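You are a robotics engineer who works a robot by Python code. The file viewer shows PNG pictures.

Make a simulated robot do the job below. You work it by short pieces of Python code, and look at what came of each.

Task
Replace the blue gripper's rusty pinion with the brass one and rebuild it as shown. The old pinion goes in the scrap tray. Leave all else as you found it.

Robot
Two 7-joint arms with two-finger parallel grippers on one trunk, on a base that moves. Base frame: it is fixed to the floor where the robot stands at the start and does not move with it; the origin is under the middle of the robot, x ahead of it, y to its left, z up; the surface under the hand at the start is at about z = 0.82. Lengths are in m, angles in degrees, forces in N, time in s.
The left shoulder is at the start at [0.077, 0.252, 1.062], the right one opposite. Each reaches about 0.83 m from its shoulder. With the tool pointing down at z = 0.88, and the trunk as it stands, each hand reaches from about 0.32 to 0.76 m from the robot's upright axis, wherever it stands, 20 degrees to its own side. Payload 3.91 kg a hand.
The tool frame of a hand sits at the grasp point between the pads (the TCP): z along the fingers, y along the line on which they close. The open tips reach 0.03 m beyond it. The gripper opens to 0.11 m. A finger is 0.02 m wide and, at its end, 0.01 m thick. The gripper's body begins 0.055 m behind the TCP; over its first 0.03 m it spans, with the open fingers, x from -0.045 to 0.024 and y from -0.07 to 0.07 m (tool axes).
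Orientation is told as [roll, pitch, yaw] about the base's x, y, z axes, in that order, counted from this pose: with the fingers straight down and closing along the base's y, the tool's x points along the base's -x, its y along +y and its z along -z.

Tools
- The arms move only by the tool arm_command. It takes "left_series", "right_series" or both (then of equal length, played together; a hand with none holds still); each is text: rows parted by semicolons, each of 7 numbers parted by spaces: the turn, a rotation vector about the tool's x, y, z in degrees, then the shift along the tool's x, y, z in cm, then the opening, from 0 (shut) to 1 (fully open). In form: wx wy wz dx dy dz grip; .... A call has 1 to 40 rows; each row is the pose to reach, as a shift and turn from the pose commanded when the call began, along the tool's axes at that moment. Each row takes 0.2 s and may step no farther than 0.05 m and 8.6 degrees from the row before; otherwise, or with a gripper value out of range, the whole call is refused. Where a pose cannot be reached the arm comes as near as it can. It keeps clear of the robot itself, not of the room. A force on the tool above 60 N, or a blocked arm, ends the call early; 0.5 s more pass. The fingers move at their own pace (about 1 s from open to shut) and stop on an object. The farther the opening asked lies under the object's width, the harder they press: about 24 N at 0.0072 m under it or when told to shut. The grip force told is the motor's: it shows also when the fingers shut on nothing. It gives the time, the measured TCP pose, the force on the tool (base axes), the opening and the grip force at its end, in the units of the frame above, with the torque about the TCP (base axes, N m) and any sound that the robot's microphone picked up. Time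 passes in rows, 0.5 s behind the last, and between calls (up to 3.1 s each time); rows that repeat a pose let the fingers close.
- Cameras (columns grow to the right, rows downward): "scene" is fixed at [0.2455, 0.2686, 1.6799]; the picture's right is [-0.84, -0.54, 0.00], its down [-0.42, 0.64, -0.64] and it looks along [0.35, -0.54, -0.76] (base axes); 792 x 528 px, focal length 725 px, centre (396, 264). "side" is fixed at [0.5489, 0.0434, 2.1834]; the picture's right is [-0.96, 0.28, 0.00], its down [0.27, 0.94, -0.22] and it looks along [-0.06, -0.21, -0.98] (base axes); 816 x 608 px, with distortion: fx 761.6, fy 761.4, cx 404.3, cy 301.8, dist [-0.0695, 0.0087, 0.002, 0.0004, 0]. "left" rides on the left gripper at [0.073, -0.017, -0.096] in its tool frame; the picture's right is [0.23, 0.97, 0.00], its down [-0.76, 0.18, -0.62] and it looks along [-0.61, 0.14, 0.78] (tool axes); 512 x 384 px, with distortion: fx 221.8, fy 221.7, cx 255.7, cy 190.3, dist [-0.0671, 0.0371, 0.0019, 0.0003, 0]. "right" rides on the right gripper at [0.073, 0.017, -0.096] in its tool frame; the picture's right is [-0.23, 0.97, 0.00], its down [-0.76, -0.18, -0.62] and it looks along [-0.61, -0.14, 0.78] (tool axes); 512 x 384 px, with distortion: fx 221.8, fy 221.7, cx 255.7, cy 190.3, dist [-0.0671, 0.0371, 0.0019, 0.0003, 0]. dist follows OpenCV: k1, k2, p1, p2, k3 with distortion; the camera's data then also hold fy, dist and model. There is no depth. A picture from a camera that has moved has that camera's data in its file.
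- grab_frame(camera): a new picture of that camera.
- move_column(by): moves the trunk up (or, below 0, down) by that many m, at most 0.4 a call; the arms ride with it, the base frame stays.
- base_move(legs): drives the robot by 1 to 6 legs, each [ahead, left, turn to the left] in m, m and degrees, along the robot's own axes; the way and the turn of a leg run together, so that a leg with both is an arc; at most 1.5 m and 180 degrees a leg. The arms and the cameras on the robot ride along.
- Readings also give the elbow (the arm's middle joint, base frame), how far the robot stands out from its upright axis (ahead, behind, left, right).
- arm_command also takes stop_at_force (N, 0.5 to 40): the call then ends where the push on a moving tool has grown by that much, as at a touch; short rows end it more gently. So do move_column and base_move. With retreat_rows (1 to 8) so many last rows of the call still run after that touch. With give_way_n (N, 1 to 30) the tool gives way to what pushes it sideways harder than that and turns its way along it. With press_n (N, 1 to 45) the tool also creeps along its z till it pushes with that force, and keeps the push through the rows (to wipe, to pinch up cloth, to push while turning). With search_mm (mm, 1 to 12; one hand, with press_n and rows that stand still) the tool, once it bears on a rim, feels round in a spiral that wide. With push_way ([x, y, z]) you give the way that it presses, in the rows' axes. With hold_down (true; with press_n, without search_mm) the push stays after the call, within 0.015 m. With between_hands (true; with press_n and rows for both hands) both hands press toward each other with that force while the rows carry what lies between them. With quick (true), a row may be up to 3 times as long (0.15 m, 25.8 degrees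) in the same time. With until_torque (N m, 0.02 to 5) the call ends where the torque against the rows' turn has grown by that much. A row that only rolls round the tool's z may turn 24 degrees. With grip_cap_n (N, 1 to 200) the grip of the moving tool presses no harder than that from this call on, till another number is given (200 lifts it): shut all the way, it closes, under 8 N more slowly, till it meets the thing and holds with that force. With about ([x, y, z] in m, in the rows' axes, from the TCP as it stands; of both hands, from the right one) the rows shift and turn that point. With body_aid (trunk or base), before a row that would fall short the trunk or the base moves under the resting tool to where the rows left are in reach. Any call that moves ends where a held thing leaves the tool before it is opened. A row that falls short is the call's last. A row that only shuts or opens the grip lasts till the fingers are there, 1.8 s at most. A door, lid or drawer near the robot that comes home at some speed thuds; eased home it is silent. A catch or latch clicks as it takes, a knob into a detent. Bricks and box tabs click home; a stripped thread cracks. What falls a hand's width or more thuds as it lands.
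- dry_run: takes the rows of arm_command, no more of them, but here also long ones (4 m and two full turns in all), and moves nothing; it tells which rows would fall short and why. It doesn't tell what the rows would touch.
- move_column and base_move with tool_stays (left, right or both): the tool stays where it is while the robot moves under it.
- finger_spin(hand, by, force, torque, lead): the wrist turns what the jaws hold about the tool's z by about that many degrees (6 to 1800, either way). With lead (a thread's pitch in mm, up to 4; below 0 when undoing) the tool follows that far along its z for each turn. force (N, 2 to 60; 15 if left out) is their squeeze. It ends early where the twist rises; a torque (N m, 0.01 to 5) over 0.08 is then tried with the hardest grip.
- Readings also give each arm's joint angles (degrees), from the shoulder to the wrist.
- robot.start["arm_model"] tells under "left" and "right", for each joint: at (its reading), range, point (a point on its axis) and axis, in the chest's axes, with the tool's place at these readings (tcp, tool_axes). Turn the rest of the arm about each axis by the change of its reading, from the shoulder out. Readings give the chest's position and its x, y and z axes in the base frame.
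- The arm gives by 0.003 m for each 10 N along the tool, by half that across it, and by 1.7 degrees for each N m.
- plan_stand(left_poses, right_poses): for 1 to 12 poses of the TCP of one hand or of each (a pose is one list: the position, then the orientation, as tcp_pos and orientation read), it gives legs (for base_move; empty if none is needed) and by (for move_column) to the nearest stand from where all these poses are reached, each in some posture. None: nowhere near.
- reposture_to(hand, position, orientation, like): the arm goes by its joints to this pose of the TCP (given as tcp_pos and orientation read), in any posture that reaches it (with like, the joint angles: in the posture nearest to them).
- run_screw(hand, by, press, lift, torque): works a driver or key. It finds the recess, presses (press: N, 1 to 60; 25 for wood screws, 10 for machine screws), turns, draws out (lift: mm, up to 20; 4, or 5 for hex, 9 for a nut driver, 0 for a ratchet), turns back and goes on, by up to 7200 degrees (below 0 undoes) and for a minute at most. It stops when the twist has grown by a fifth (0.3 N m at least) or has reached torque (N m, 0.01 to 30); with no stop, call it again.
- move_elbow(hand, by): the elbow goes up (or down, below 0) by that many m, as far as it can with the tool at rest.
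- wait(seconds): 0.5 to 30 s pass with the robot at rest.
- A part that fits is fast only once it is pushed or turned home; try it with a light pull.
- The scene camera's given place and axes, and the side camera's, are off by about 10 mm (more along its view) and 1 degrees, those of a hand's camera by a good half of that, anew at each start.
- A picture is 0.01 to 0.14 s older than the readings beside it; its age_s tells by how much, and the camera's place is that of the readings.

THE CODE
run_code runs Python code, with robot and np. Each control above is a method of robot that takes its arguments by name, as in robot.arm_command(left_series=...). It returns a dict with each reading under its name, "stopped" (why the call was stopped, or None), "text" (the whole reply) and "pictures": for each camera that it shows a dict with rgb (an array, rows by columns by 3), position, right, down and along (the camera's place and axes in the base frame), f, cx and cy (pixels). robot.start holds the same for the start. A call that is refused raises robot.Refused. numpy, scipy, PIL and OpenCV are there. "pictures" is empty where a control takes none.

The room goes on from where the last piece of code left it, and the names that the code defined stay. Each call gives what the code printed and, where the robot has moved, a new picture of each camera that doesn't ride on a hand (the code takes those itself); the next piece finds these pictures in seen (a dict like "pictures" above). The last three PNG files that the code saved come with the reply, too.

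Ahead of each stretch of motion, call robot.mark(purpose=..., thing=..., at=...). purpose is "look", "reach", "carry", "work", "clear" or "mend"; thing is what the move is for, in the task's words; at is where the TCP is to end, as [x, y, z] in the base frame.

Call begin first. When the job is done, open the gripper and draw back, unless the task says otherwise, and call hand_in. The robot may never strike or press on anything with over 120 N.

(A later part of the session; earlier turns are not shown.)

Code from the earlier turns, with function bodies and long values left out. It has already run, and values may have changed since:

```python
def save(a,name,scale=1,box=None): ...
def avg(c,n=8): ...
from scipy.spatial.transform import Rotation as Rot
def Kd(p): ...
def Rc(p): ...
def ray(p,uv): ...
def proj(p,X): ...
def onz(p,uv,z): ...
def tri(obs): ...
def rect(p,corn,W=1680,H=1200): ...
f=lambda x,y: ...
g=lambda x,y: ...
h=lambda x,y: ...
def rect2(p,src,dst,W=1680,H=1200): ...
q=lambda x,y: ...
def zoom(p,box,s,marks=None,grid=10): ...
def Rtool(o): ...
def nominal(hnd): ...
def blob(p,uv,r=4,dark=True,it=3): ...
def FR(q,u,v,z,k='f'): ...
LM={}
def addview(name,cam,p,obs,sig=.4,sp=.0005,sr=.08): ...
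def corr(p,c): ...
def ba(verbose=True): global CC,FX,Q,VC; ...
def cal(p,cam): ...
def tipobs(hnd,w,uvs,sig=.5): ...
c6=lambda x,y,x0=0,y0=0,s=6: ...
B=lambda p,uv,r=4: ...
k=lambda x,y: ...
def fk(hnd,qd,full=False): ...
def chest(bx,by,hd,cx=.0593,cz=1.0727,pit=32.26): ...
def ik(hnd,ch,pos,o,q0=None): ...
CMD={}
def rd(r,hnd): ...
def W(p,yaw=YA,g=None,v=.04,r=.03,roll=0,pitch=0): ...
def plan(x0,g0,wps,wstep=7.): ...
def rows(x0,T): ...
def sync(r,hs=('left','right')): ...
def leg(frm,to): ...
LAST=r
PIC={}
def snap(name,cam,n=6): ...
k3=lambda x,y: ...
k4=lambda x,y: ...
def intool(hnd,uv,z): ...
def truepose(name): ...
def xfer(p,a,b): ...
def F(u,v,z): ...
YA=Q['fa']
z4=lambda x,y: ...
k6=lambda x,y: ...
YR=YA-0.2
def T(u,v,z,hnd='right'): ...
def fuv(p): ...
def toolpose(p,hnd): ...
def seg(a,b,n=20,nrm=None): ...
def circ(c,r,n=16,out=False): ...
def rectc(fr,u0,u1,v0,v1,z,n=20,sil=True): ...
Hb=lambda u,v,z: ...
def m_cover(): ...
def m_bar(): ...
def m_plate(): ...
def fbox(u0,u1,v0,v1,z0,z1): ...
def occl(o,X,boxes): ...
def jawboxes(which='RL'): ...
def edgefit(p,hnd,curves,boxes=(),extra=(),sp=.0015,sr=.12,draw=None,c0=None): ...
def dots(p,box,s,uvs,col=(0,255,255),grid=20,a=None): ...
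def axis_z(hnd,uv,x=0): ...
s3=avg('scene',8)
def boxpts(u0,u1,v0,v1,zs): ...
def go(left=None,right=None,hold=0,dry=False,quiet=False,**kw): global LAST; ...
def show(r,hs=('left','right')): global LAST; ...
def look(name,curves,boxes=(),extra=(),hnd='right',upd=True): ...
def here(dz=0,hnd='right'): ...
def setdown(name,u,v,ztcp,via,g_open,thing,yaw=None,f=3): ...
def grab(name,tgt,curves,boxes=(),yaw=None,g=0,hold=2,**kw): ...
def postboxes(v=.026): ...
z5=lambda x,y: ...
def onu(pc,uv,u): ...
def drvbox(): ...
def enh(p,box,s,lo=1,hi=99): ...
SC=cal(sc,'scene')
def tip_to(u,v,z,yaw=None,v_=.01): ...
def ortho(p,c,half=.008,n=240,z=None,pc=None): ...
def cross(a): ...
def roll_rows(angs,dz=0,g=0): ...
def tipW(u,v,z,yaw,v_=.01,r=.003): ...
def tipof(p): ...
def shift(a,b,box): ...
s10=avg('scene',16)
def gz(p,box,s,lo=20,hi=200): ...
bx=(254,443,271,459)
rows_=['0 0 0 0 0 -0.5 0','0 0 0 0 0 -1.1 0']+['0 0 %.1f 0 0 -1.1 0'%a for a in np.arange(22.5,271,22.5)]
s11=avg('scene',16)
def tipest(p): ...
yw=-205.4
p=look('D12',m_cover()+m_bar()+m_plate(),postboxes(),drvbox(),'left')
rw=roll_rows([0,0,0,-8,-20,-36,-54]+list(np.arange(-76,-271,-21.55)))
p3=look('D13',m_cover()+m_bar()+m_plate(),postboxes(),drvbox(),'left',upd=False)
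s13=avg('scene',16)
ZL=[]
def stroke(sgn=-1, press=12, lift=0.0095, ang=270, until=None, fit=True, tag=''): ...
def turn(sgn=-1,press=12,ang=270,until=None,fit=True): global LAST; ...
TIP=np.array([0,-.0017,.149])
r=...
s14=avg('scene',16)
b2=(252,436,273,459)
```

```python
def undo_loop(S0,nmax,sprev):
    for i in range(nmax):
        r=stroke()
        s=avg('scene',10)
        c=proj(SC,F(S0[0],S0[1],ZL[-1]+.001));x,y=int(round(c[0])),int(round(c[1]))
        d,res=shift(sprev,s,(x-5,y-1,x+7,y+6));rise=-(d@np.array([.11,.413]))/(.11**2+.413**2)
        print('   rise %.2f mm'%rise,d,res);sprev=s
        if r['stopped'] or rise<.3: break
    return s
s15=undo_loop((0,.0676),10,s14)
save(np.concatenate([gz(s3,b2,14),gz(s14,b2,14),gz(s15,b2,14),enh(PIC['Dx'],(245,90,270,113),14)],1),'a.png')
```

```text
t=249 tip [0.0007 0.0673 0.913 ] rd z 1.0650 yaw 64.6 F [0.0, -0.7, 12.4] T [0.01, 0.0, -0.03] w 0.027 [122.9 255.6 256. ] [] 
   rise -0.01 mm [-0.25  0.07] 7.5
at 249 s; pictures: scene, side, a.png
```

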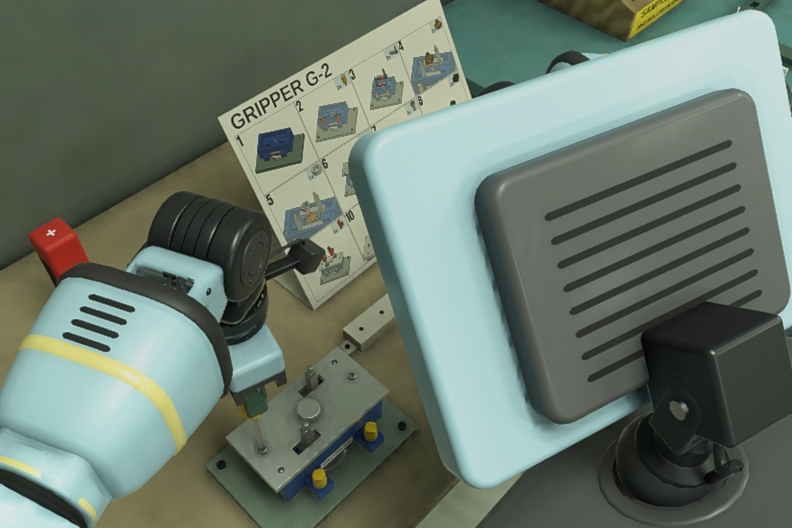

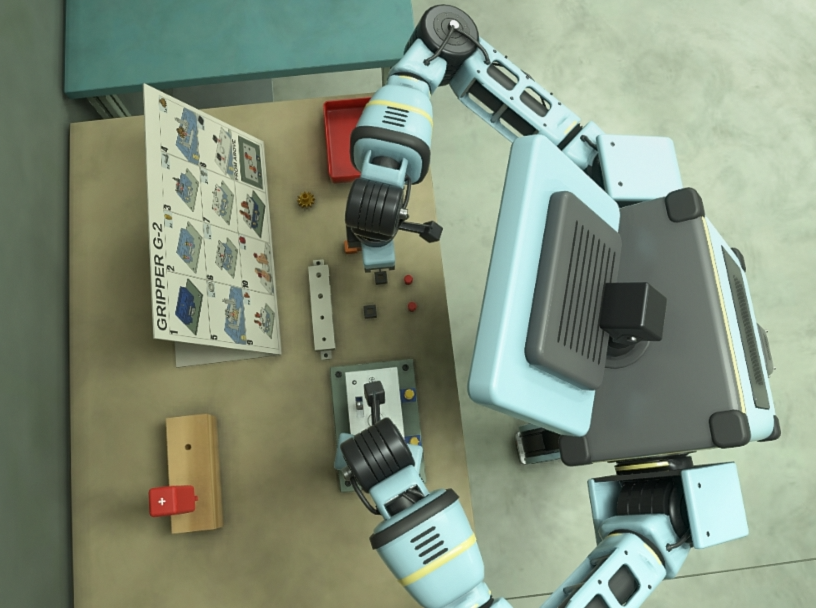

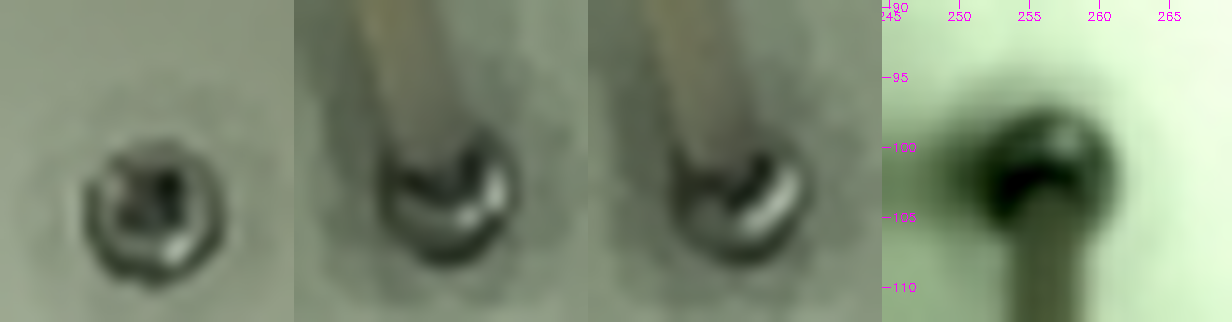

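```python
robot.mark(purpose='clear',thing='cover screw',at=F(0,.0676,1.08).tolist())
r=robot.arm_command(left_series='0 0 0 0 0 -0.4 0; 0 0 0 0 0 -1.0 0; 0 0 0 0 0 -1.8 0');sync(r,['left']);show(r,['left'])
p=look('D14',m_cover()+m_bar()+m_plate(),postboxes(),drvbox(),'left');print('tip',tipof(p),np.round(tipest(p),2));s16=avg('scene',12)
CMD['left'][3:]=p['true'][3:]
b3=(250,428,275,459)
save(np.concatenate([gz(s15,b3,14),gz(s16,b3,14),enh(p,(245,84,270,115),14)],1),'a.png')
print(r['left_joint angles'])
ch=chest(.0787,-.0296,-9.95)
for yw_ in(-205,65): print(np.round(ik('left',ch,F(0,-.0676,1.062),[0,0,yw_],q0=[148,20,-90,90,110,-100,yw_+65])[0]))
```

```text
t=250.2 left uvz [-0.0018  0.0678  1.0784] [ 0.1  0.1 64.5] F [0.4, 0.2, -1.7] T [0.02, 0.01, 0.0] w 0.027 gf 23.4 rd-cmd [0. 0. 0.] margin 12
fit n=119 med 0.18 px sd [1.  0.6 0.7]  uvz [-0.0002  0.0679  1.074 ] ang [ 0.45  0.03 64.71]  true-cmd [ 1.5 -0.2 -4.4]  rd-cmd [0. 0. 0.]
tip [0.0002 0.0677 0.925 ] [122.98 255.54 256.08]
[157.9, 31.3, -101.0, 99.3, 121.2, -93.6, 140.6]
[ 147.   11.  -88.   86.  113.  -98. -118.]
[150.  11. -92.  86. 117. -95. 150.]
at 250 s; pictures: scene, side, a.png
```

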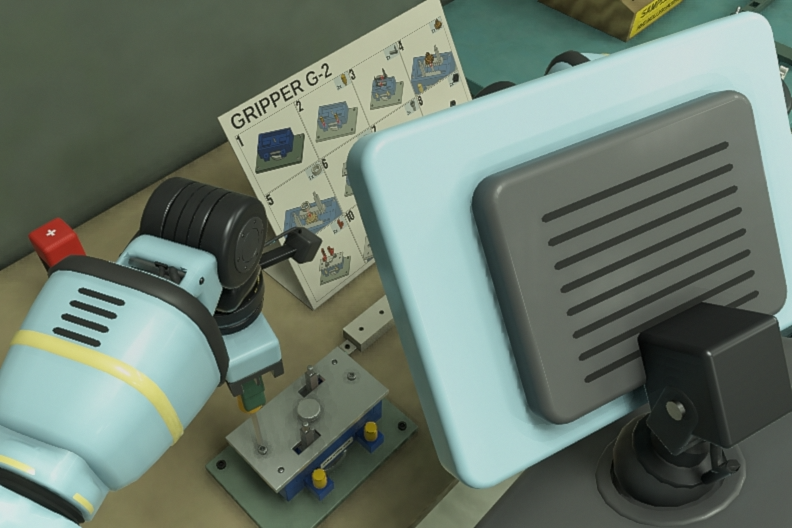

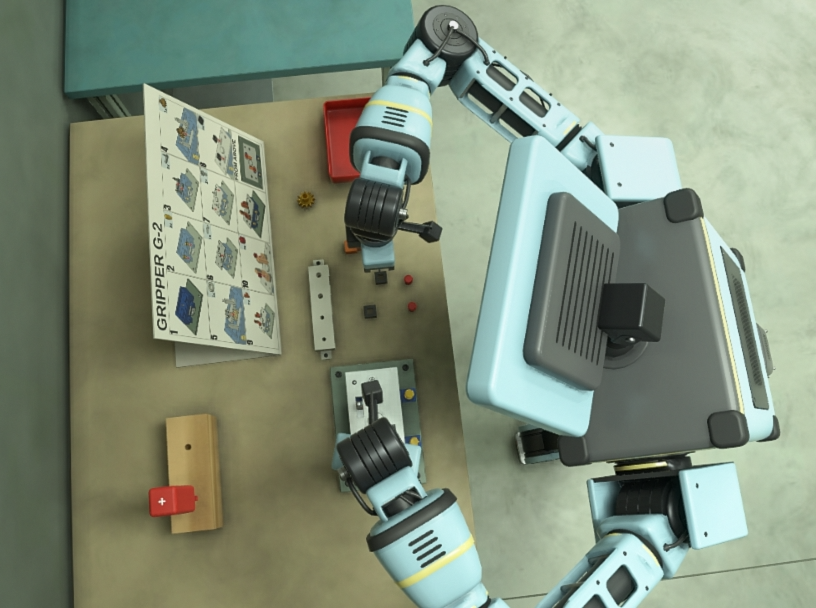

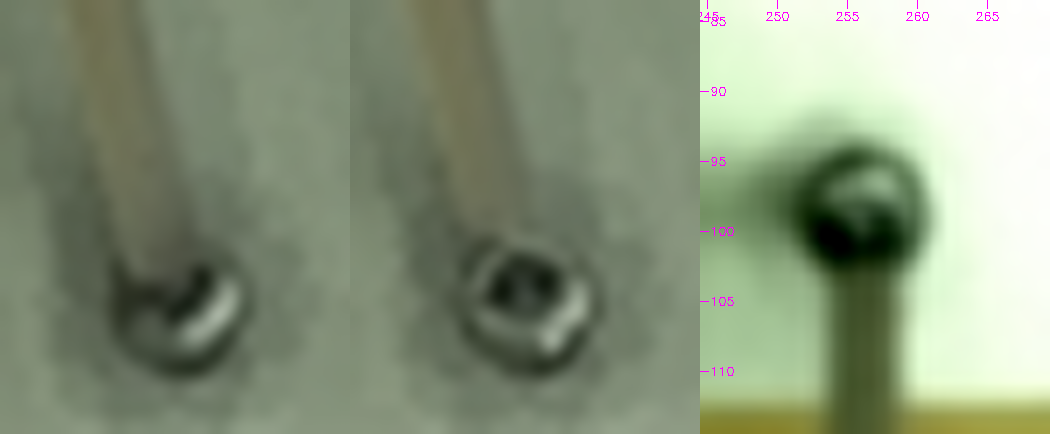

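```python
_plan=plan
def goq(wstep,**kw):
    global plan
    plan=lambda a,b,c:_plan(a,b,c,wstep)
    try: return go(**kw) if kw.get('dry') else go(quick=True,**kw)
    finally: plan=_plan
robot.mark(purpose='reach',thing='cover screw',at=F(0,-.0676,1.066).tolist())
wl=[tipW(0,.06,.955,30,.02,.02),tipW(0,-.06,.955,-170,.02,.02),tipW(0,-.0676,.92,-215,.012)]
wr=[W(T(-.03,-.30,1.0),YR)]
s=goq(18,left=wl,right=wr,dry=True)
if 'every row' in s:
    r=goq(18,left=wl,right=wr);print(r['left_joint angles'])
    p=look('D15',m_cover()+m_bar()+m_plate(),postboxes(),drvbox(),'left');print('tip',tipof(p),np.round(tipest(p),2));s17=avg('scene',12)
    save(np.concatenate([gz(s17,(338,355,366,386),14),enh(p,(243,84,270,115),14)],1),'a.png')
    print(proj(p['cal'],F(0,-.0676,.9126)),proj(SC,F(0,-.0676,.9126)))
```

```text
18 rows: left hand would fall short: row 12, 13, 14, 15, 16, 17, 18 (row 12: joint 1, 7 at its end (1 is at the shoulder); short by 0.005 m and 130.0 degrees; another posture of the arm reaches the last pose; with body_aid the robot looks for a place from which the rows are in reach)
at 250 s; pictures: scene, side
```

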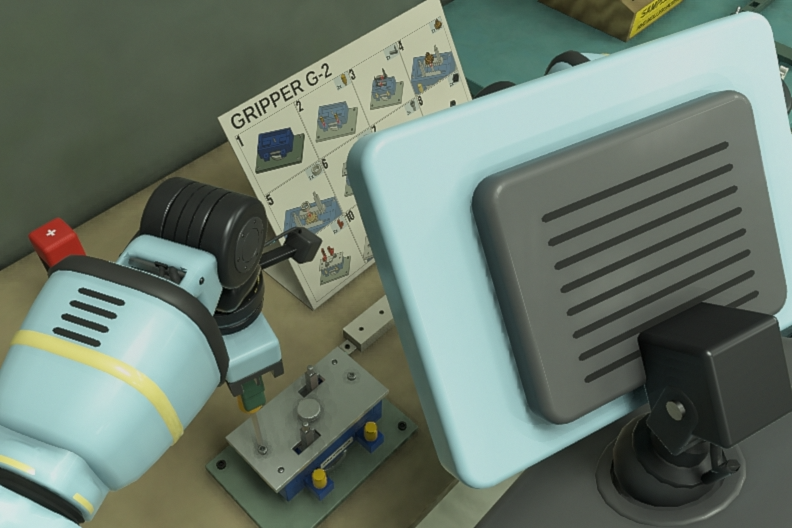

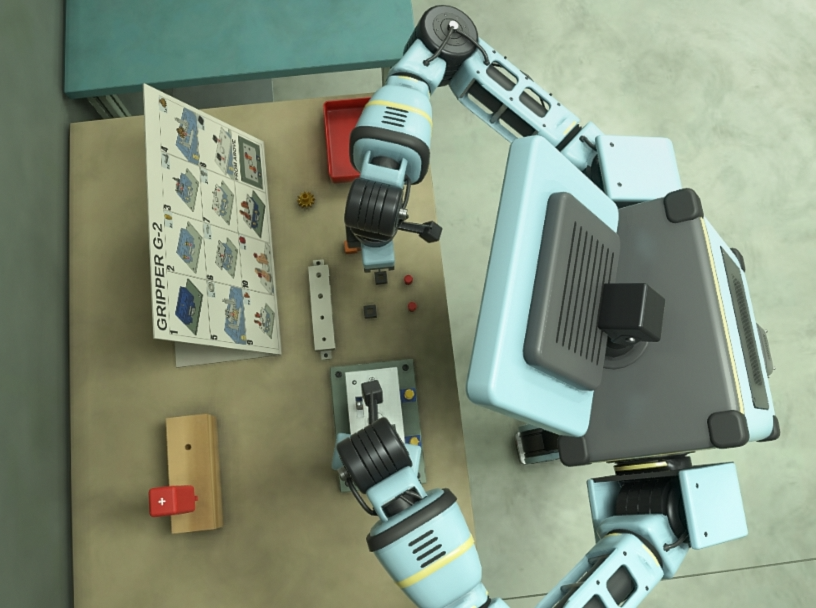

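```python
def rows(x0,Tj):
    R=Rtool(x0[3:]);o=[];pw=np.zeros(3)
    for t in Tj:
        w=np.degrees(Rot.from_matrix(R.T@Rtool(t[3:6])).as_rotvec());d=R.T@(t[:3]-x0[:3])*100
        n=np.linalg.norm(w)
        if n>1:
            w2=w-360*w/n
            if np.linalg.norm(w2-pw)<np.linalg.norm(w-pw): w=w2
        pw=w;o.append('%.3f %.3f %.3f %.3f %.3f %.3f %.4f'%(*w,*d,t[6]))
    return '; '.join(o)
s=goq(18,left=wl,right=wr,dry=True)
if 'every row' in s:
    r=goq(18,left=wl,right=wr);print(r['left_joint angles'])
    p=look('D15',m_cover()+m_bar()+m_plate(),postboxes(),drvbox(),'left');print('tip',tipof(p),np.round(tipest(p),2));s17=avg('scene',12)
    save(np.concatenate([gz(s17,(338,355,366,386),14),enh(p,(243,84,270,115),14)],1),'a.png')
    print(proj(p['cal'],F(0,-.0676,.9126)),proj(SC,F(0,-.0676,.9126)))
```

```text
18 rows: every row is in reach
t=254.3 left uvz [-0.0033 -0.0691  1.073 ] [ -0.2   0.3 145. ] F [0.2, 0.0, -0.6] T [-0.02, 0.02, -0.03] w 0.027 gf 23.6 rd-cmd [-1.   0.3 -0.4] margin 13
t=254.3 right uvz [-0.0318 -0.2997  1.0007] [  0.1  -0.1 -10.4] F [0.1, -0.6, -0.1] T [0.0, -0.03, -0.01] w 0.0241 gf 0.1 rd-cmd [ 0.4  0.5 -1.3] margin 14
[144.4, 10.3, -83.2, 85.7, 111.0, -101.7, -126.1]
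fit n=128 med 0.36 px sd [0.6 1.  0.6]  uvz [-0.0017 -0.069   1.0705] ang [ -0.19   0.37 145.08]  true-cmd [ 0.5  0.1 -2.8]  rd-cmd [-1.   0.3 -0.4]
tip [ 0.0001 -0.0675  0.9215] [123.34 255.77 256.13]
[256.1418  99.5689] [351.2558 374.4811]
at 254 s; pictures: scene, side, a.png
```

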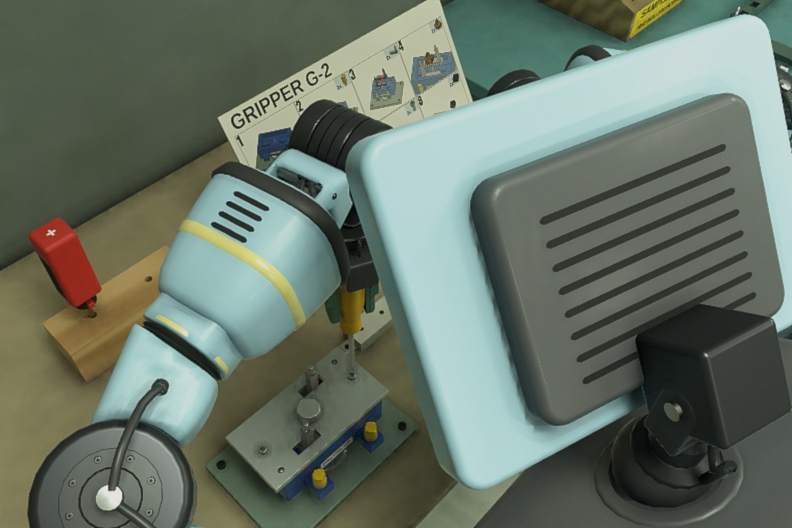

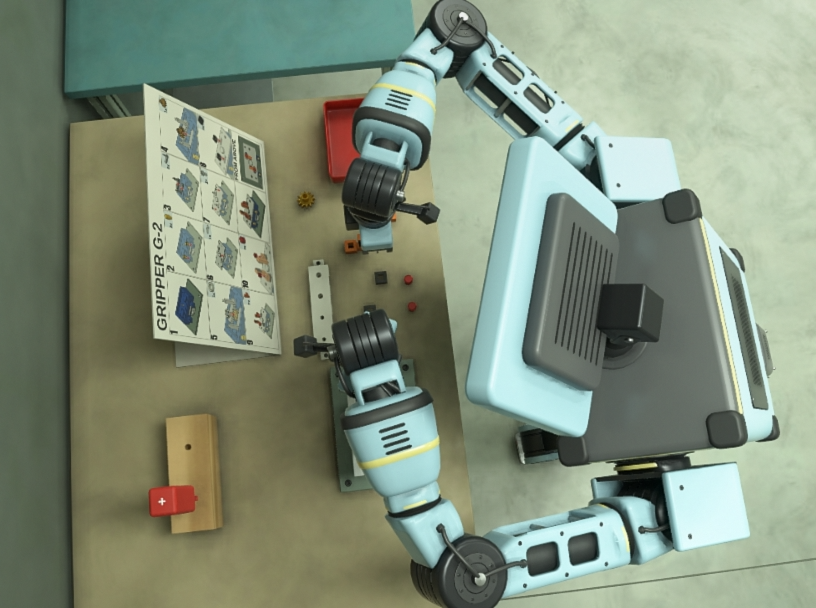

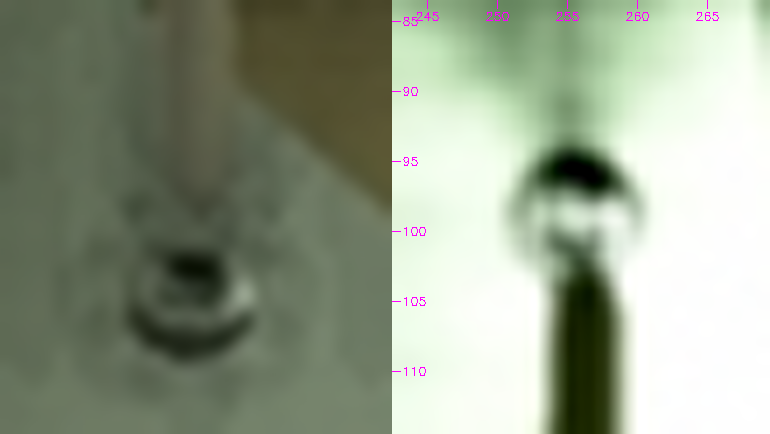

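```python
robot.mark(purpose='work',thing='cover screw',at=F(0,-.0676,1.062).tolist())
CMD['left'][3:5]=[-.19,.33];yw=-215
r=go(left=[tipW(0,-.0676,.913,yw,.005)],quiet=True)
rw=roll_rows([0,0,0]+list(np.arange(-7,-106,-7))+list(np.linspace(-120,-270,8)))
r=robot.arm_command(left_series=rw,press_n=14,about=TIP.tolist());sync(r,['left']);show(r,['left'])
p=look('D16',m_cover()+m_bar()+m_plate(),postboxes(),drvbox(),'left',upd=False);print('tip',tipof(p),np.round(tipest(p),2));s18=avg('scene',12)
r=stroke();s19=avg('scene',12)
b4=(340,362,364,386)
save(np.concatenate([gz(s,b4,14) for s in(s17,s18,s19)]+[enh(PIC['Dx'],(244,90,268,114),14)],1),'a.png')
print(shift(s18,s19,(346,374,358,381)),proj(SC,F(0,-.0676,.9136))-proj(SC,F(0,-.0676,.9126)))
```

```text
t=261.1 left uvz [-0.0042 -0.0682  1.0627] [-0.1 -0.4 54.9] F [0.5, 0.4, 13.5] T [0.21, -0.07, -0.03] w 0.027 gf 23.1 rd-cmd [0. 0. 0.] margin 10
fit n=85 med 0.23 px sd [1.3 0.8 0.7]  uvz [-0.0042 -0.0683  1.0602] ang [-0.61 -0.59 54.51]  true-cmd [ 0.1 -0.1 -2.5]  rd-cmd [0. 0. 0.]
tip [-0.0005 -0.0683  0.9112] [123.76 255.53 252.27]
t=269 tip [-0.0008 -0.0675  0.9116] rd z 1.0631 yaw 54.7 F [-0.3, 0.2, 12.2] T [0.03, 0.06, -0.01] w 0.027 [123.6 255.5 252.1] [] 
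(array([ 0.  , -0.13]), 5.6) [-0.0247 -0.4504]
at 269 s; pictures: scene, side, a.png
```

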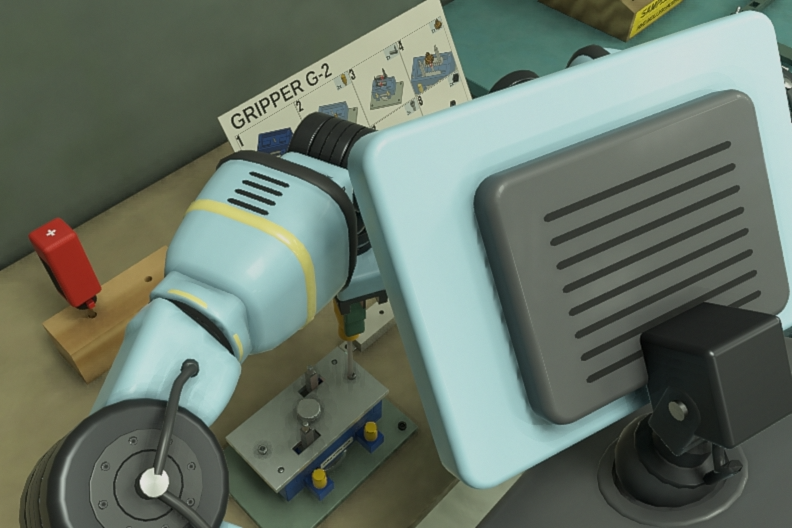

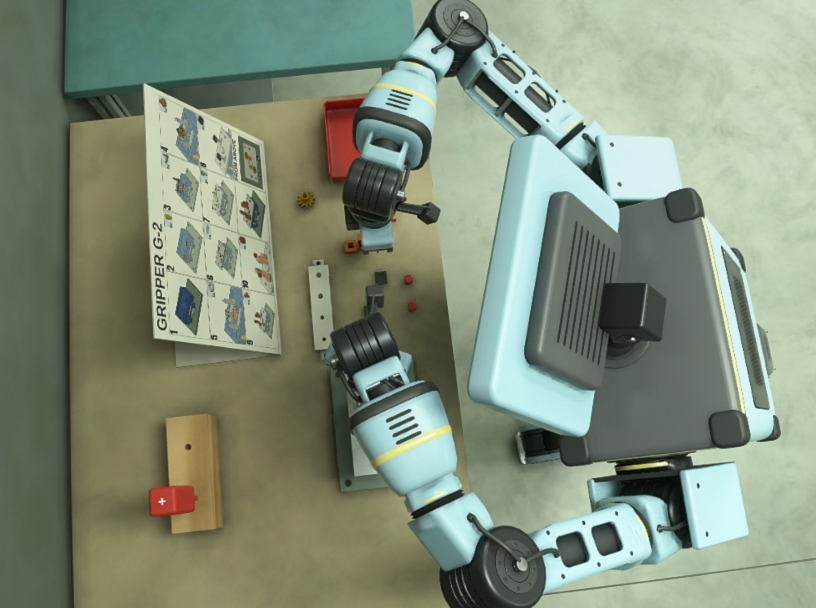

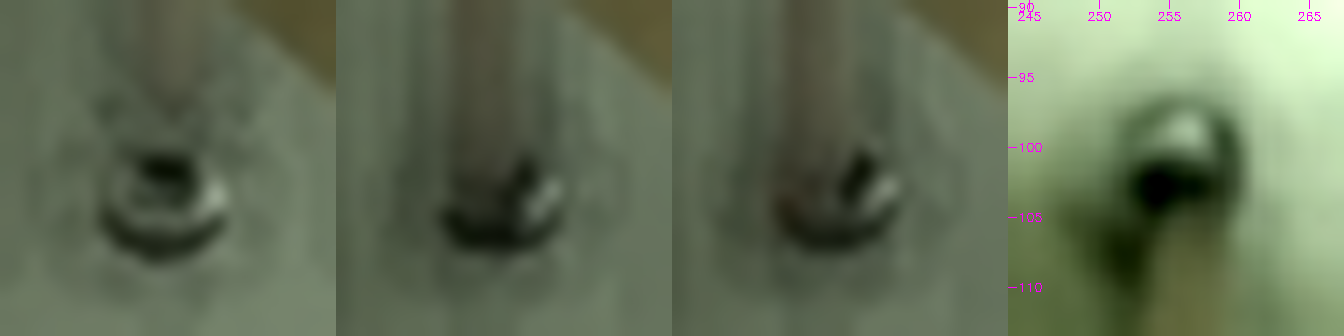

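```python
sp_=s19
for i in range(6):
    r=stroke();s=avg('scene',10)
    c=proj(SC,F(0,-.0676,.9126+.0006*(i+2)));x,y=int(round(c[0])),int(round(c[1]))
    print('   ',shift(sp_,s,(x-5,y-1,x+7,y+6)));sp_=s
    if r['stopped']: break
s20=s
save(np.concatenate([gz(s,b4,14) for s in(s17,s19,s20)]+[enh(PIC['Dx'],(244,90,268,114),14)],1),'a.png')
```

```text
t=276 tip [-0.0002 -0.0683  0.912 ] rd z 1.0639 yaw 54.6 F [-0.9, 1.0, 11.7] T [0.09, 0.05, 0.0] w 0.027 [123.6 255.4 252.1] [] 
    (array([-0.  , -0.02]), 8.7)
t=284 tip [-0.0005 -0.068   0.9131] rd z 1.0646 yaw 54.7 F [0.9, 0.4, 12.3] T [0.01, -0.05, -0.04] w 0.027 [124.1 255.4 251.9] [] 
    (array([ 0.06, -0.25]), 6.6)
t=291 tip [-0.0003 -0.0674  0.9137] rd z 1.0654 yaw 55.0 F [0.5, -0.4, 12.9] T [0.01, -0.04, -0.02] w 0.027 [124.4 255.1 251.7] [] 
    (array([-0.01, -0.95]), 6.9)
t=299 tip [-0.0005 -0.0674  0.9143] rd z 1.0671 yaw 54.8 F [-0.3, -0.7, 12.2] T [0.02, 0.02, 0.02] w 0.027 [125.2 255.2 251.6] [] 
    (array([0., 0.]), 6.6)
t=306 tip [ 0.0014 -0.069   0.9148] rd z 1.0662 yaw 54.7 F [1.4, -1.9, 10.5] T [-0.12, -0.22, -0.03] w 0.027 [125.9 254.3 259. ] [] 
    (array([-0.05, -0.37]), 9.5)
t=314 tip [ 0.003  -0.0703  0.9144] rd z 1.0663 yaw 54.6 F [1.7, -3.4, 11.8] T [-0.33, -0.23, -0.01] w 0.0271 [125.9 254.2 258.7] [] 
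    (array([-0.  ,  0.09]), 9.4)
at 314 s; pictures: scene, side, a.png
```

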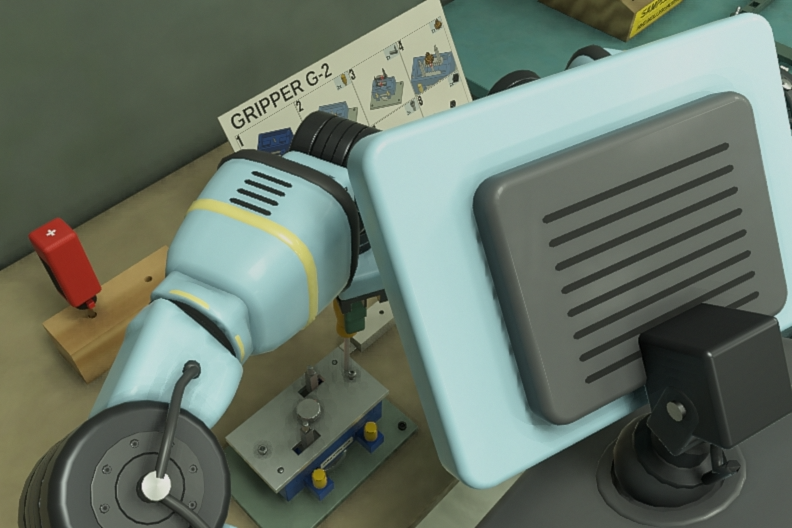

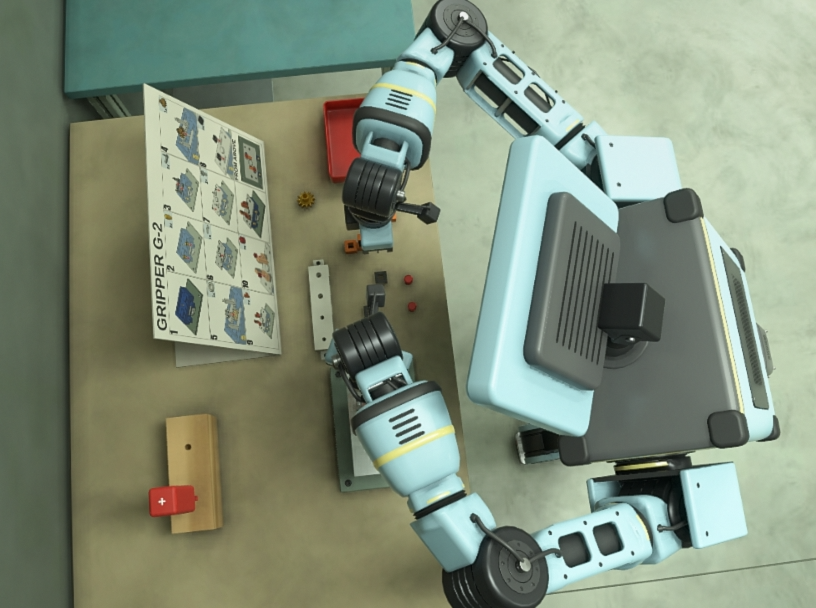

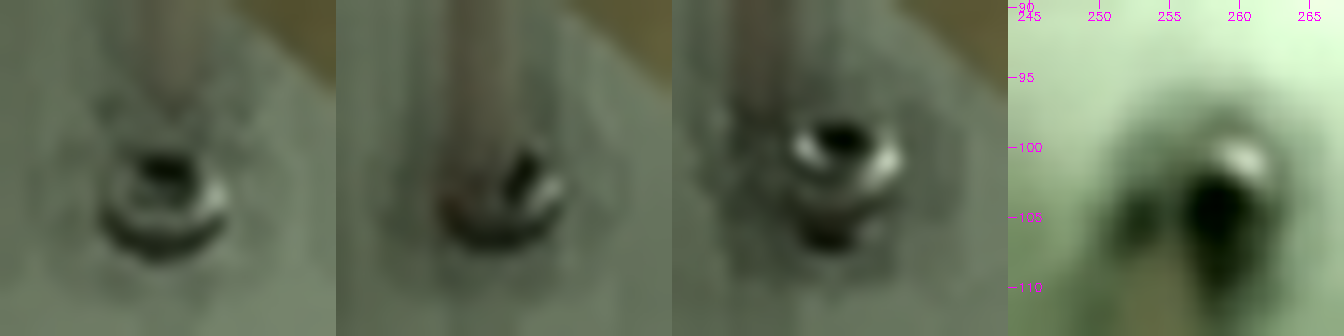

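```python
robot.mark(purpose='clear',thing='cover screw',at=F(0,-.0676,1.09).tolist())
r=robot.arm_command(left_series='0 0 0 0 0 -0.5 0; 0 0 0 0 0 -1.3 0; 0 0 0 0 0 -2.4 0');sync(r,['left']);show(r,['left'])
p=look('D17',m_cover()+m_bar()+m_plate(),postboxes(),drvbox(),'left');print('tip',tipof(p),np.round(tipest(p),2));s21=avg('scene',12)
CMD['left'][3:]=r['left_orientation']
robot.mark(purpose='reach',thing='cover screw',at=F(0,-.0676,.97).tolist())
LPARK=T(-.03,.31,1.085,'left')
wl=[W(T(0,-.05,1.115,'left'),50,r=.02),W(T(-.015,.15,1.115,'left'),15,r=.05),W(LPARK,YA)]
wr=[W(T(-.02,-.2,1.0),YR,.24,v=.016,r=.04),W(T(0,-.075,1.0),YR,.24,v=.022,r=.02),W(T(0,-.0676,.972),YR,.24,v=.02)]
s=go(left=wl,right=wr,dry=True)
if 'every row' in s:
    r=go(left=wl,right=wr)
    p=look('scR_pre',m_cover()+m_bar(),postboxes());s22=avg('scene',8);snap('D18','left')
    save(np.concatenate([gz(s21,(338,352,368,387),16),zoom(p,(220,95,290,165),8,grid=10),enh(PIC['D18'],(235,90,275,160),8)],1),'a.png')
    print(proj(p['cal'],[F(0,-.0676,z) for z in(.908,.9125,.917)]))
```

```text
t=315.0 left uvz [-0.0039 -0.066   1.0837] [ 0.1  0.1 54.6] F [0.2, -0.5, -1.2] T [-0.02, -0.02, 0.0] w 0.0271 gf 23.4 rd-cmd [0. 0. 0.] margin 13
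fit n=78 med 0.25 px sd [0.7 0.8 0.8]  uvz [-0.0023 -0.0655  1.0817] ang [-0.01  0.07 54.54]  true-cmd [ 1.6  0.1 -2. ]  rd-cmd [0. 0. 0.]
tip [-0.0009 -0.0664  0.9327] [126.   254.38 255.59]
15 rows: every row is in reach
t=318.3 left uvz [-0.0303  0.3093  1.0874] [  0.3   0.2 -10. ] F [-0.6, 0.4, -0.7] T [0.01, -0.01, -0.04] w 0.0271 gf 23.1 rd-cmd [ 1.2 -0.5  0.4] margin 2
t=318.3 right uvz [-0.0017 -0.0677  0.9729] [ -0.2  -0.1 -10.4] F [-0.3, 0.5, 0.3] T [-0.01, 0.01, -0.01] w 0.0257 gf 0.0 rd-cmd [ 0.4  0.  -1.1] margin 21
fit n=137 med 0.23 px sd [0.3 0.4 0.2]  uvz [-0.001  -0.0663  0.9717] ang [ -0.33  -0.07 -10.36]  true-cmd [ 1.3  1.3 -2.2]  rd-cmd [ 0.4  0.  -1.1]
[[251.9631 129.0123]
 [251.8771 131.5529]
 [251.7872 134.2114]]
at 318 s; pictures: scene, side, a.png
```

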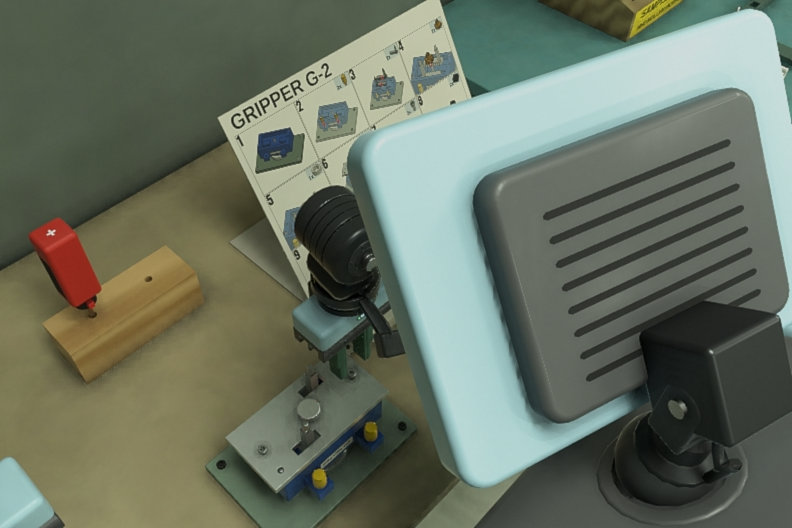

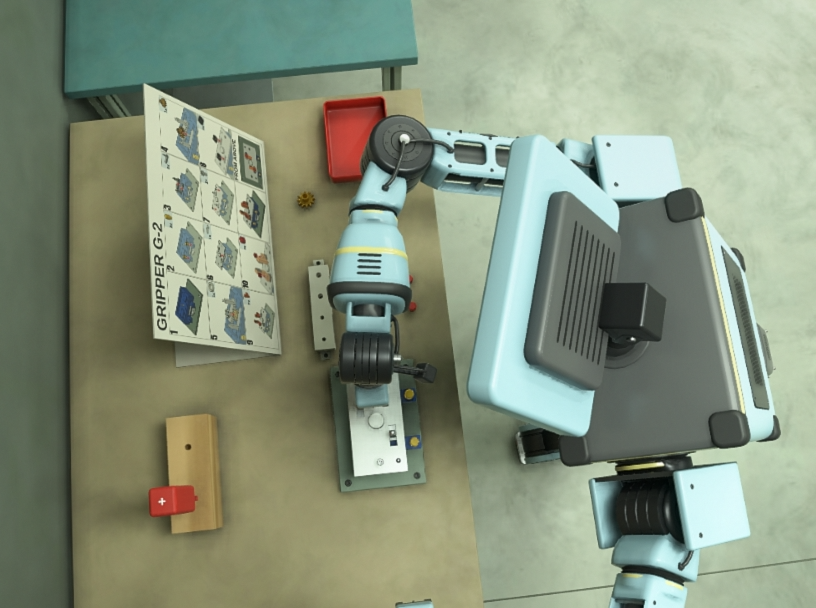

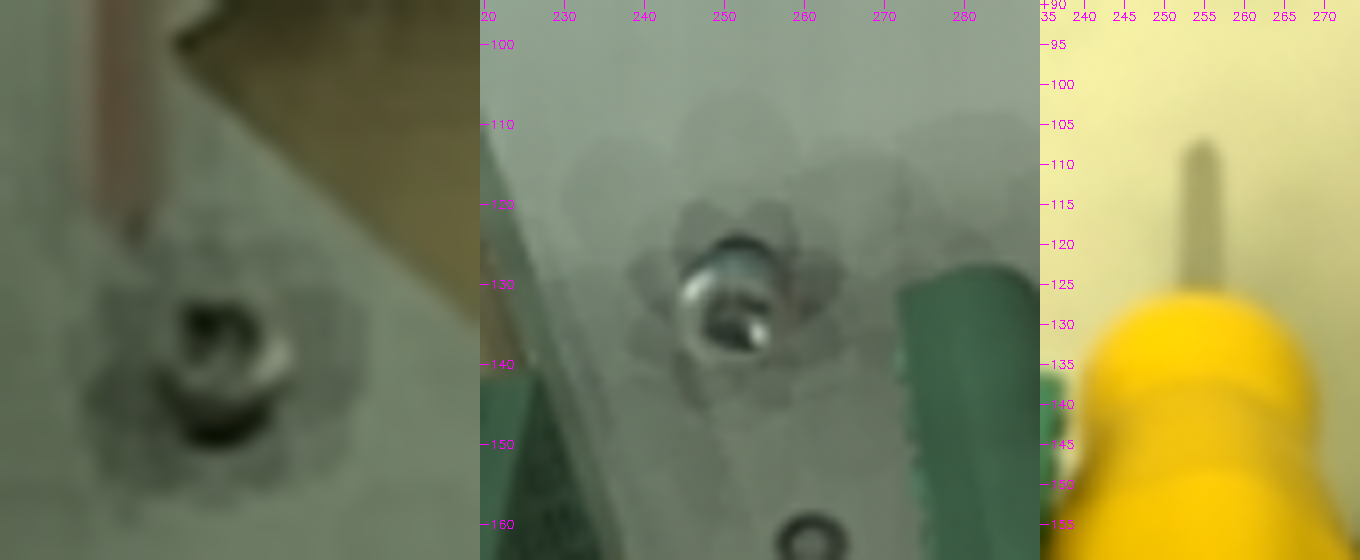

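```python
r=grab('scR',T(0,-.0676,.9432),m_cover()+m_bar(),postboxes())
assert .007<r['right_grip_width']<.012
robot.mark(purpose='work',thing='cover screw',at=F(0,-.0676,.968).tolist())
r=go(right=[W(here(.024),YR,v=.004)],stop_at_force=6)
p=look('scR_up',m_cover()+m_bar(),postboxes(),upd=False);s23=avg('scene',8)
save(np.concatenate([zoom(PIC[n],(225,100,285,175),8,grid=10) for n in('scR_grip','scR_up')]+[gz(s23,(335,340,375,390),12)],1),'a.png')
```

```text
t=321.0 right uvz [-0.001  -0.0678  0.9444] [  0.   -0.1 -10.3] F [0.2, 1.47, 0.29] T [0.05, -0.02, -0.01] w 0.0097 gf 24.2 rd-cmd [ 0.4  1.3 -1. ] margin 25
fit n=92 med 0.10 px sd [0.3 0.6 0.2]  uvz [ 0.0005 -0.0676  0.9429] ang [ -0.23   0.27 -10.22]  true-cmd [ 1.8  1.2 -2.5]  rd-cmd [ 0.4  1.3 -1. ]
t=323.0 right uvz [-0.0003 -0.0677  0.97  ] [ -0.1  -0.2 -10.3] F [0.1, 0.4, 1.0] T [0.01, 0.04, -0.03] w 0.0097 gf 24.2 rd-cmd [1.1 1.2 0.6] margin 22
fit n=118 med 0.13 px sd [0.3 0.4 0.2]  uvz [ 0.0004 -0.0675  0.9668] ang [ -0.26  -0.14 -10.34]  true-cmd [ 1.7  1.3 -2.6]  rd-cmd [1.1 1.2 0.6]
at 323 s; pictures: scene, side, a.png
```

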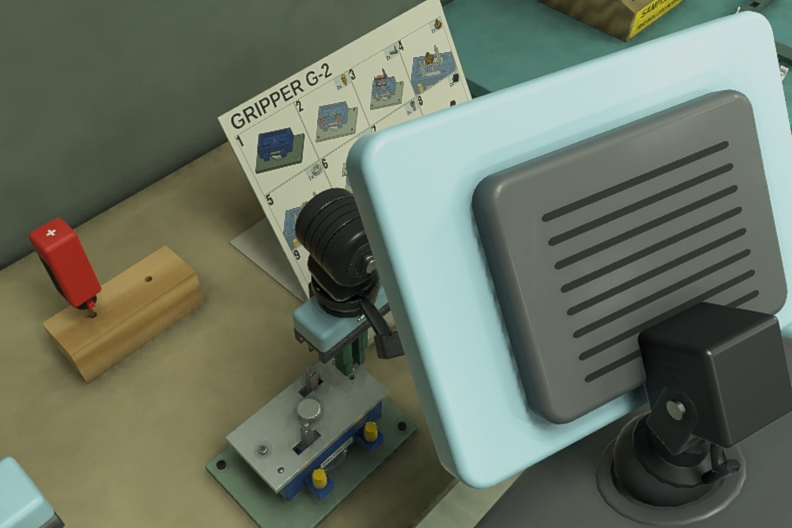

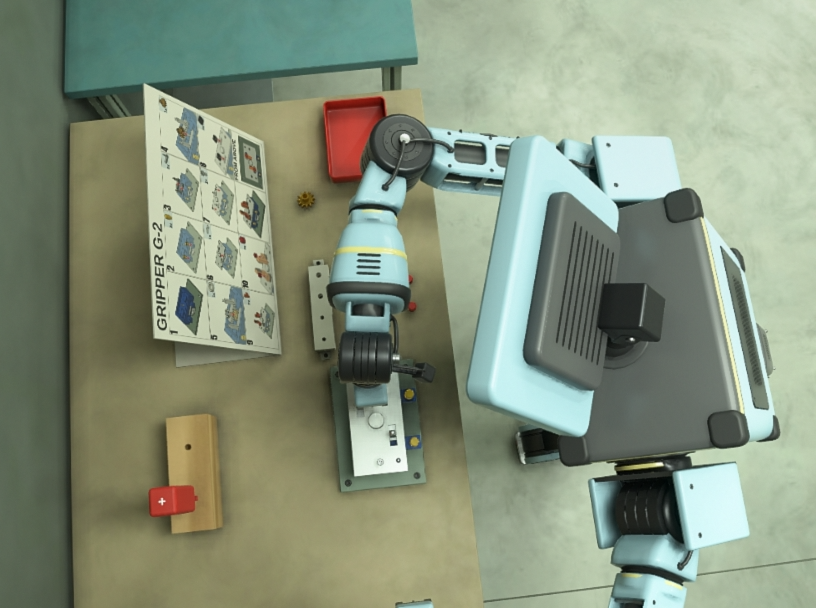

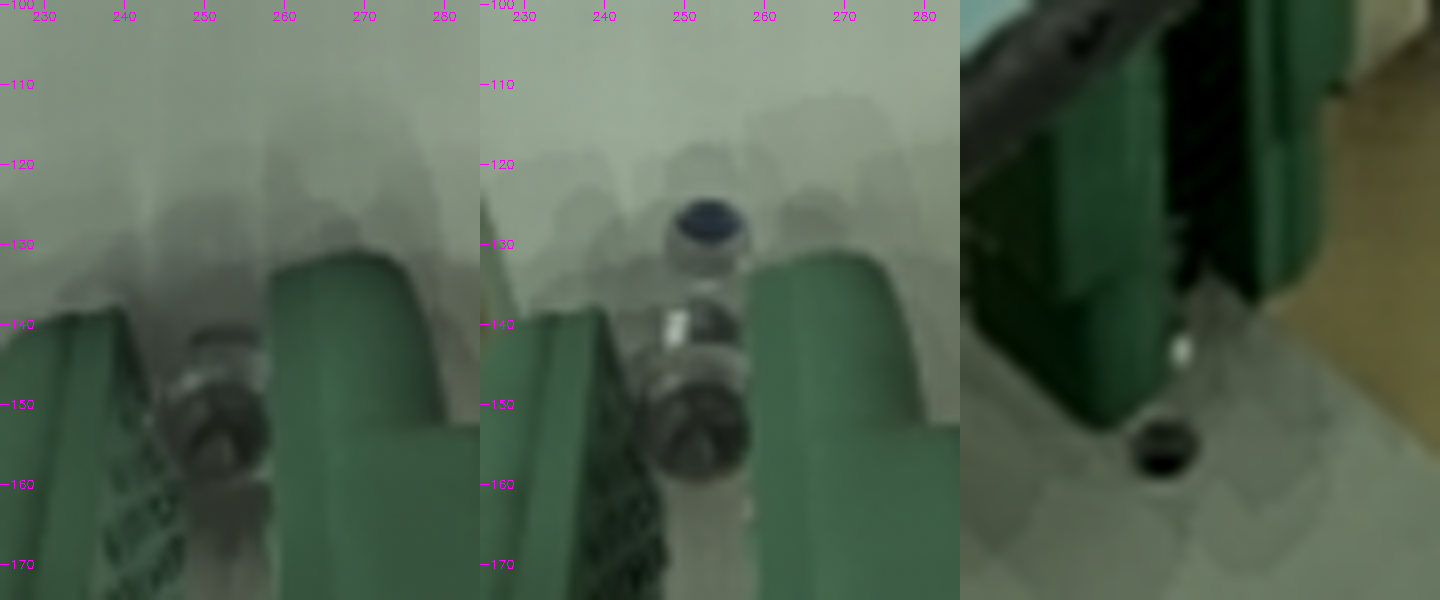

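```python
print('end',axis_z('right',(252.6,140.3),.0005),'top',axis_z('right',(252,155),.0005))
H=[fuv(LM['h%d'%i](Q)) for i in range(2)];print(H)
robot.mark(purpose='carry',thing='cover screw',at=F(*H[1][:2],.868).tolist())
r=go(right=[W(T(.01,-.09,.975),YR,r=.015),W(T(.07,-.19,.95),YR,r=.04),W(T(H[1][0]+.0005,H[1][1],.90),YR,r=.015),W(T(H[1][0]+.0005,H[1][1],.881),YR,v=.015)])
p=look('scR_bar',m_cover()+m_bar()+m_plate(),postboxes(),[((-.007,-.007,.02),(.007,.007,.043))])
a=dots(p,(150,90,370,190),6,p['marks']);save(a,'a.png');print(proj(p['cal'],F(*H[1])))
```

```text
end [0.0005 0.     0.0417] top [ 0.0005 -0.0002  0.0226]
[array([ 0.0802, -0.1603,  0.8355]), array([ 0.0801, -0.2003,  0.8355])]
t=324.9 right uvz [ 0.0808 -0.2008  0.8827] [ -0.1  -0.1 -10.3] F [-0.3, -0.8, 0.7] T [0.02, 0.0, 0.01] w 0.0097 gf 23.9 rd-cmd [ 1.4  0.7 -0.5] margin 28
fit n=61 med 0.30 px sd [0.5 0.4 0.3]  uvz [ 0.0812 -0.2016  0.88  ] ang [ -0.43  -0.03 -10.01]  true-cmd [ 1.6 -0.1 -3.3]  rd-cmd [ 1.4  0.7 -0.5]
[254.9285 137.1595]
at 325 s; pictures: scene, side, a.png
```

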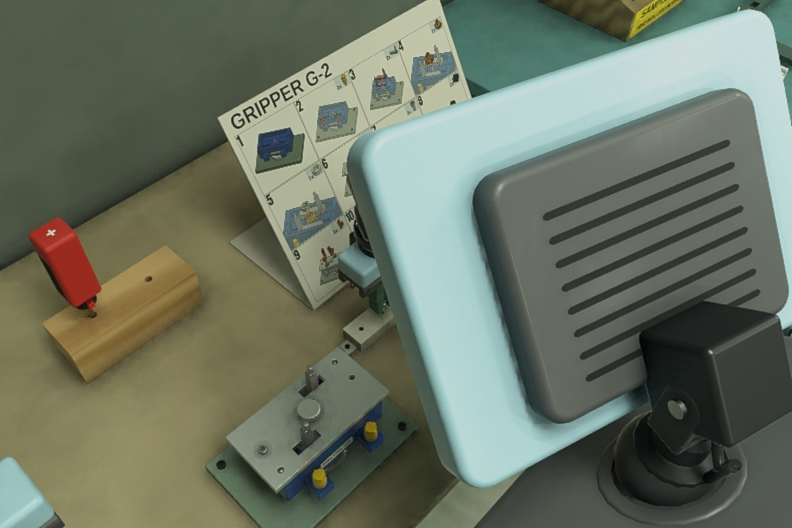

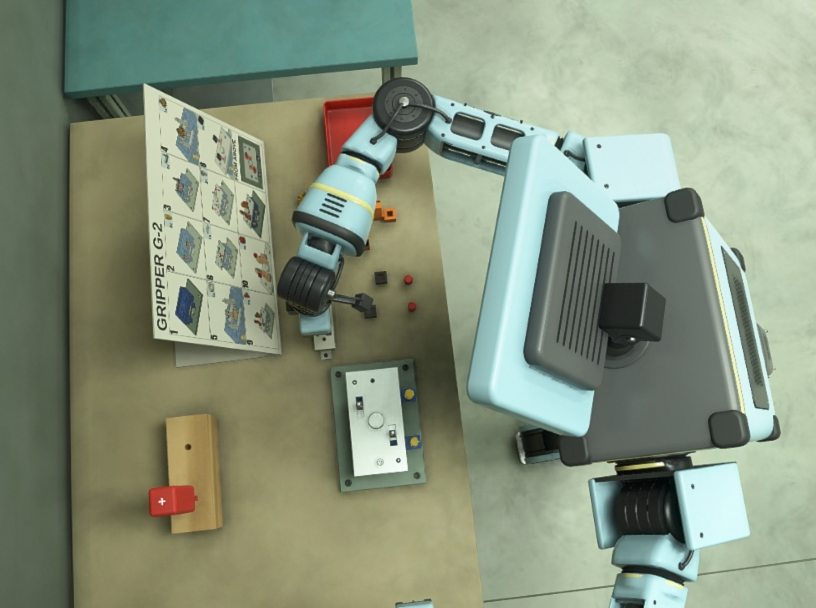

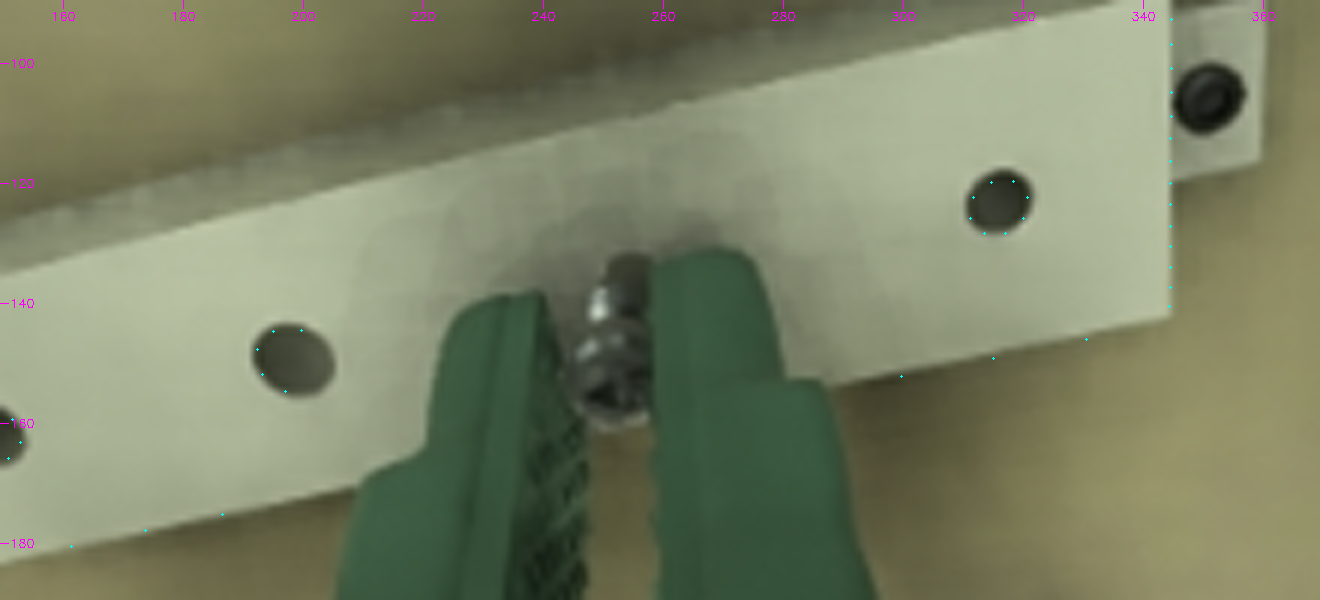

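```python
def toolxy(p,uv,zw,hnd='right'):
    X=onz(p['cal'],uv,zw);tp=p['true'];return Rtool(tp[3:]).T@(X-tp[:3])
def barhole(p,i,nb):
    pts=[onz(p['cal'],blob(p,proj(p['cal'],LM['h%d'%j](Q)),9),Q['hz']) for j in nb]
    return pts[0]+(pts[1]-pts[0])*(i-nb[0])/(nb[1]-nb[0])
X=barhole(p,1,(0,2));tp=p['true'];hx=Rtool(tp[3:]).T@(X-tp[:3]);print('hole in tool',hx,fuv(X))
dxy=Rtool(tp[3:])@np.r_[hx[:2]-[.0005,0],0];print(dxy)
c=here()+[dxy[0],dxy[1],0]
r=go(right=[W(c+[0,0,-.0005],YR,v=.002,r=0),W(c+[0,0,-.017],YR,v=.002)],stop_at_force=2.5)
p=look('scR_in',m_cover()+m_bar()+m_plate(),postboxes(),[((-.007,-.007,.02),(.007,.007,.043))],upd=False)
save(zoom(p,(215,110,300,175),8,grid=10),'a.png')
```

```text
hole in tool [0.0015 0.0017 0.0444] [ 0.0797 -0.2002  0.8355]
[-0.0007  0.0019 -0.    ]
t=327.5 right uvz [ 0.0788 -0.1991  0.8706] [ -0.1  -0.2 -10.3] F [0.1, 0.9, 0.1] T [-0.04, 0.01, 0.06] w 0.0097 gf 23.7 rd-cmd [0.4 0.9 0. ] margin 29
   | stopped in row 11 (right hand): the force on the tool changed by as much as was asked; the commanded pose now lies on the row's line, as far along as the tool got
fit n=63 med 0.29 px sd [0.4 0.3 0.2]  uvz [ 0.08   -0.1988  0.8684] ang [ -0.11  -0.2  -10.33]  true-cmd [ 1.7  1.  -2.2]  rd-cmd [0.4 0.9 0. ]
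at 328 s; pictures: scene, side, a.png
```

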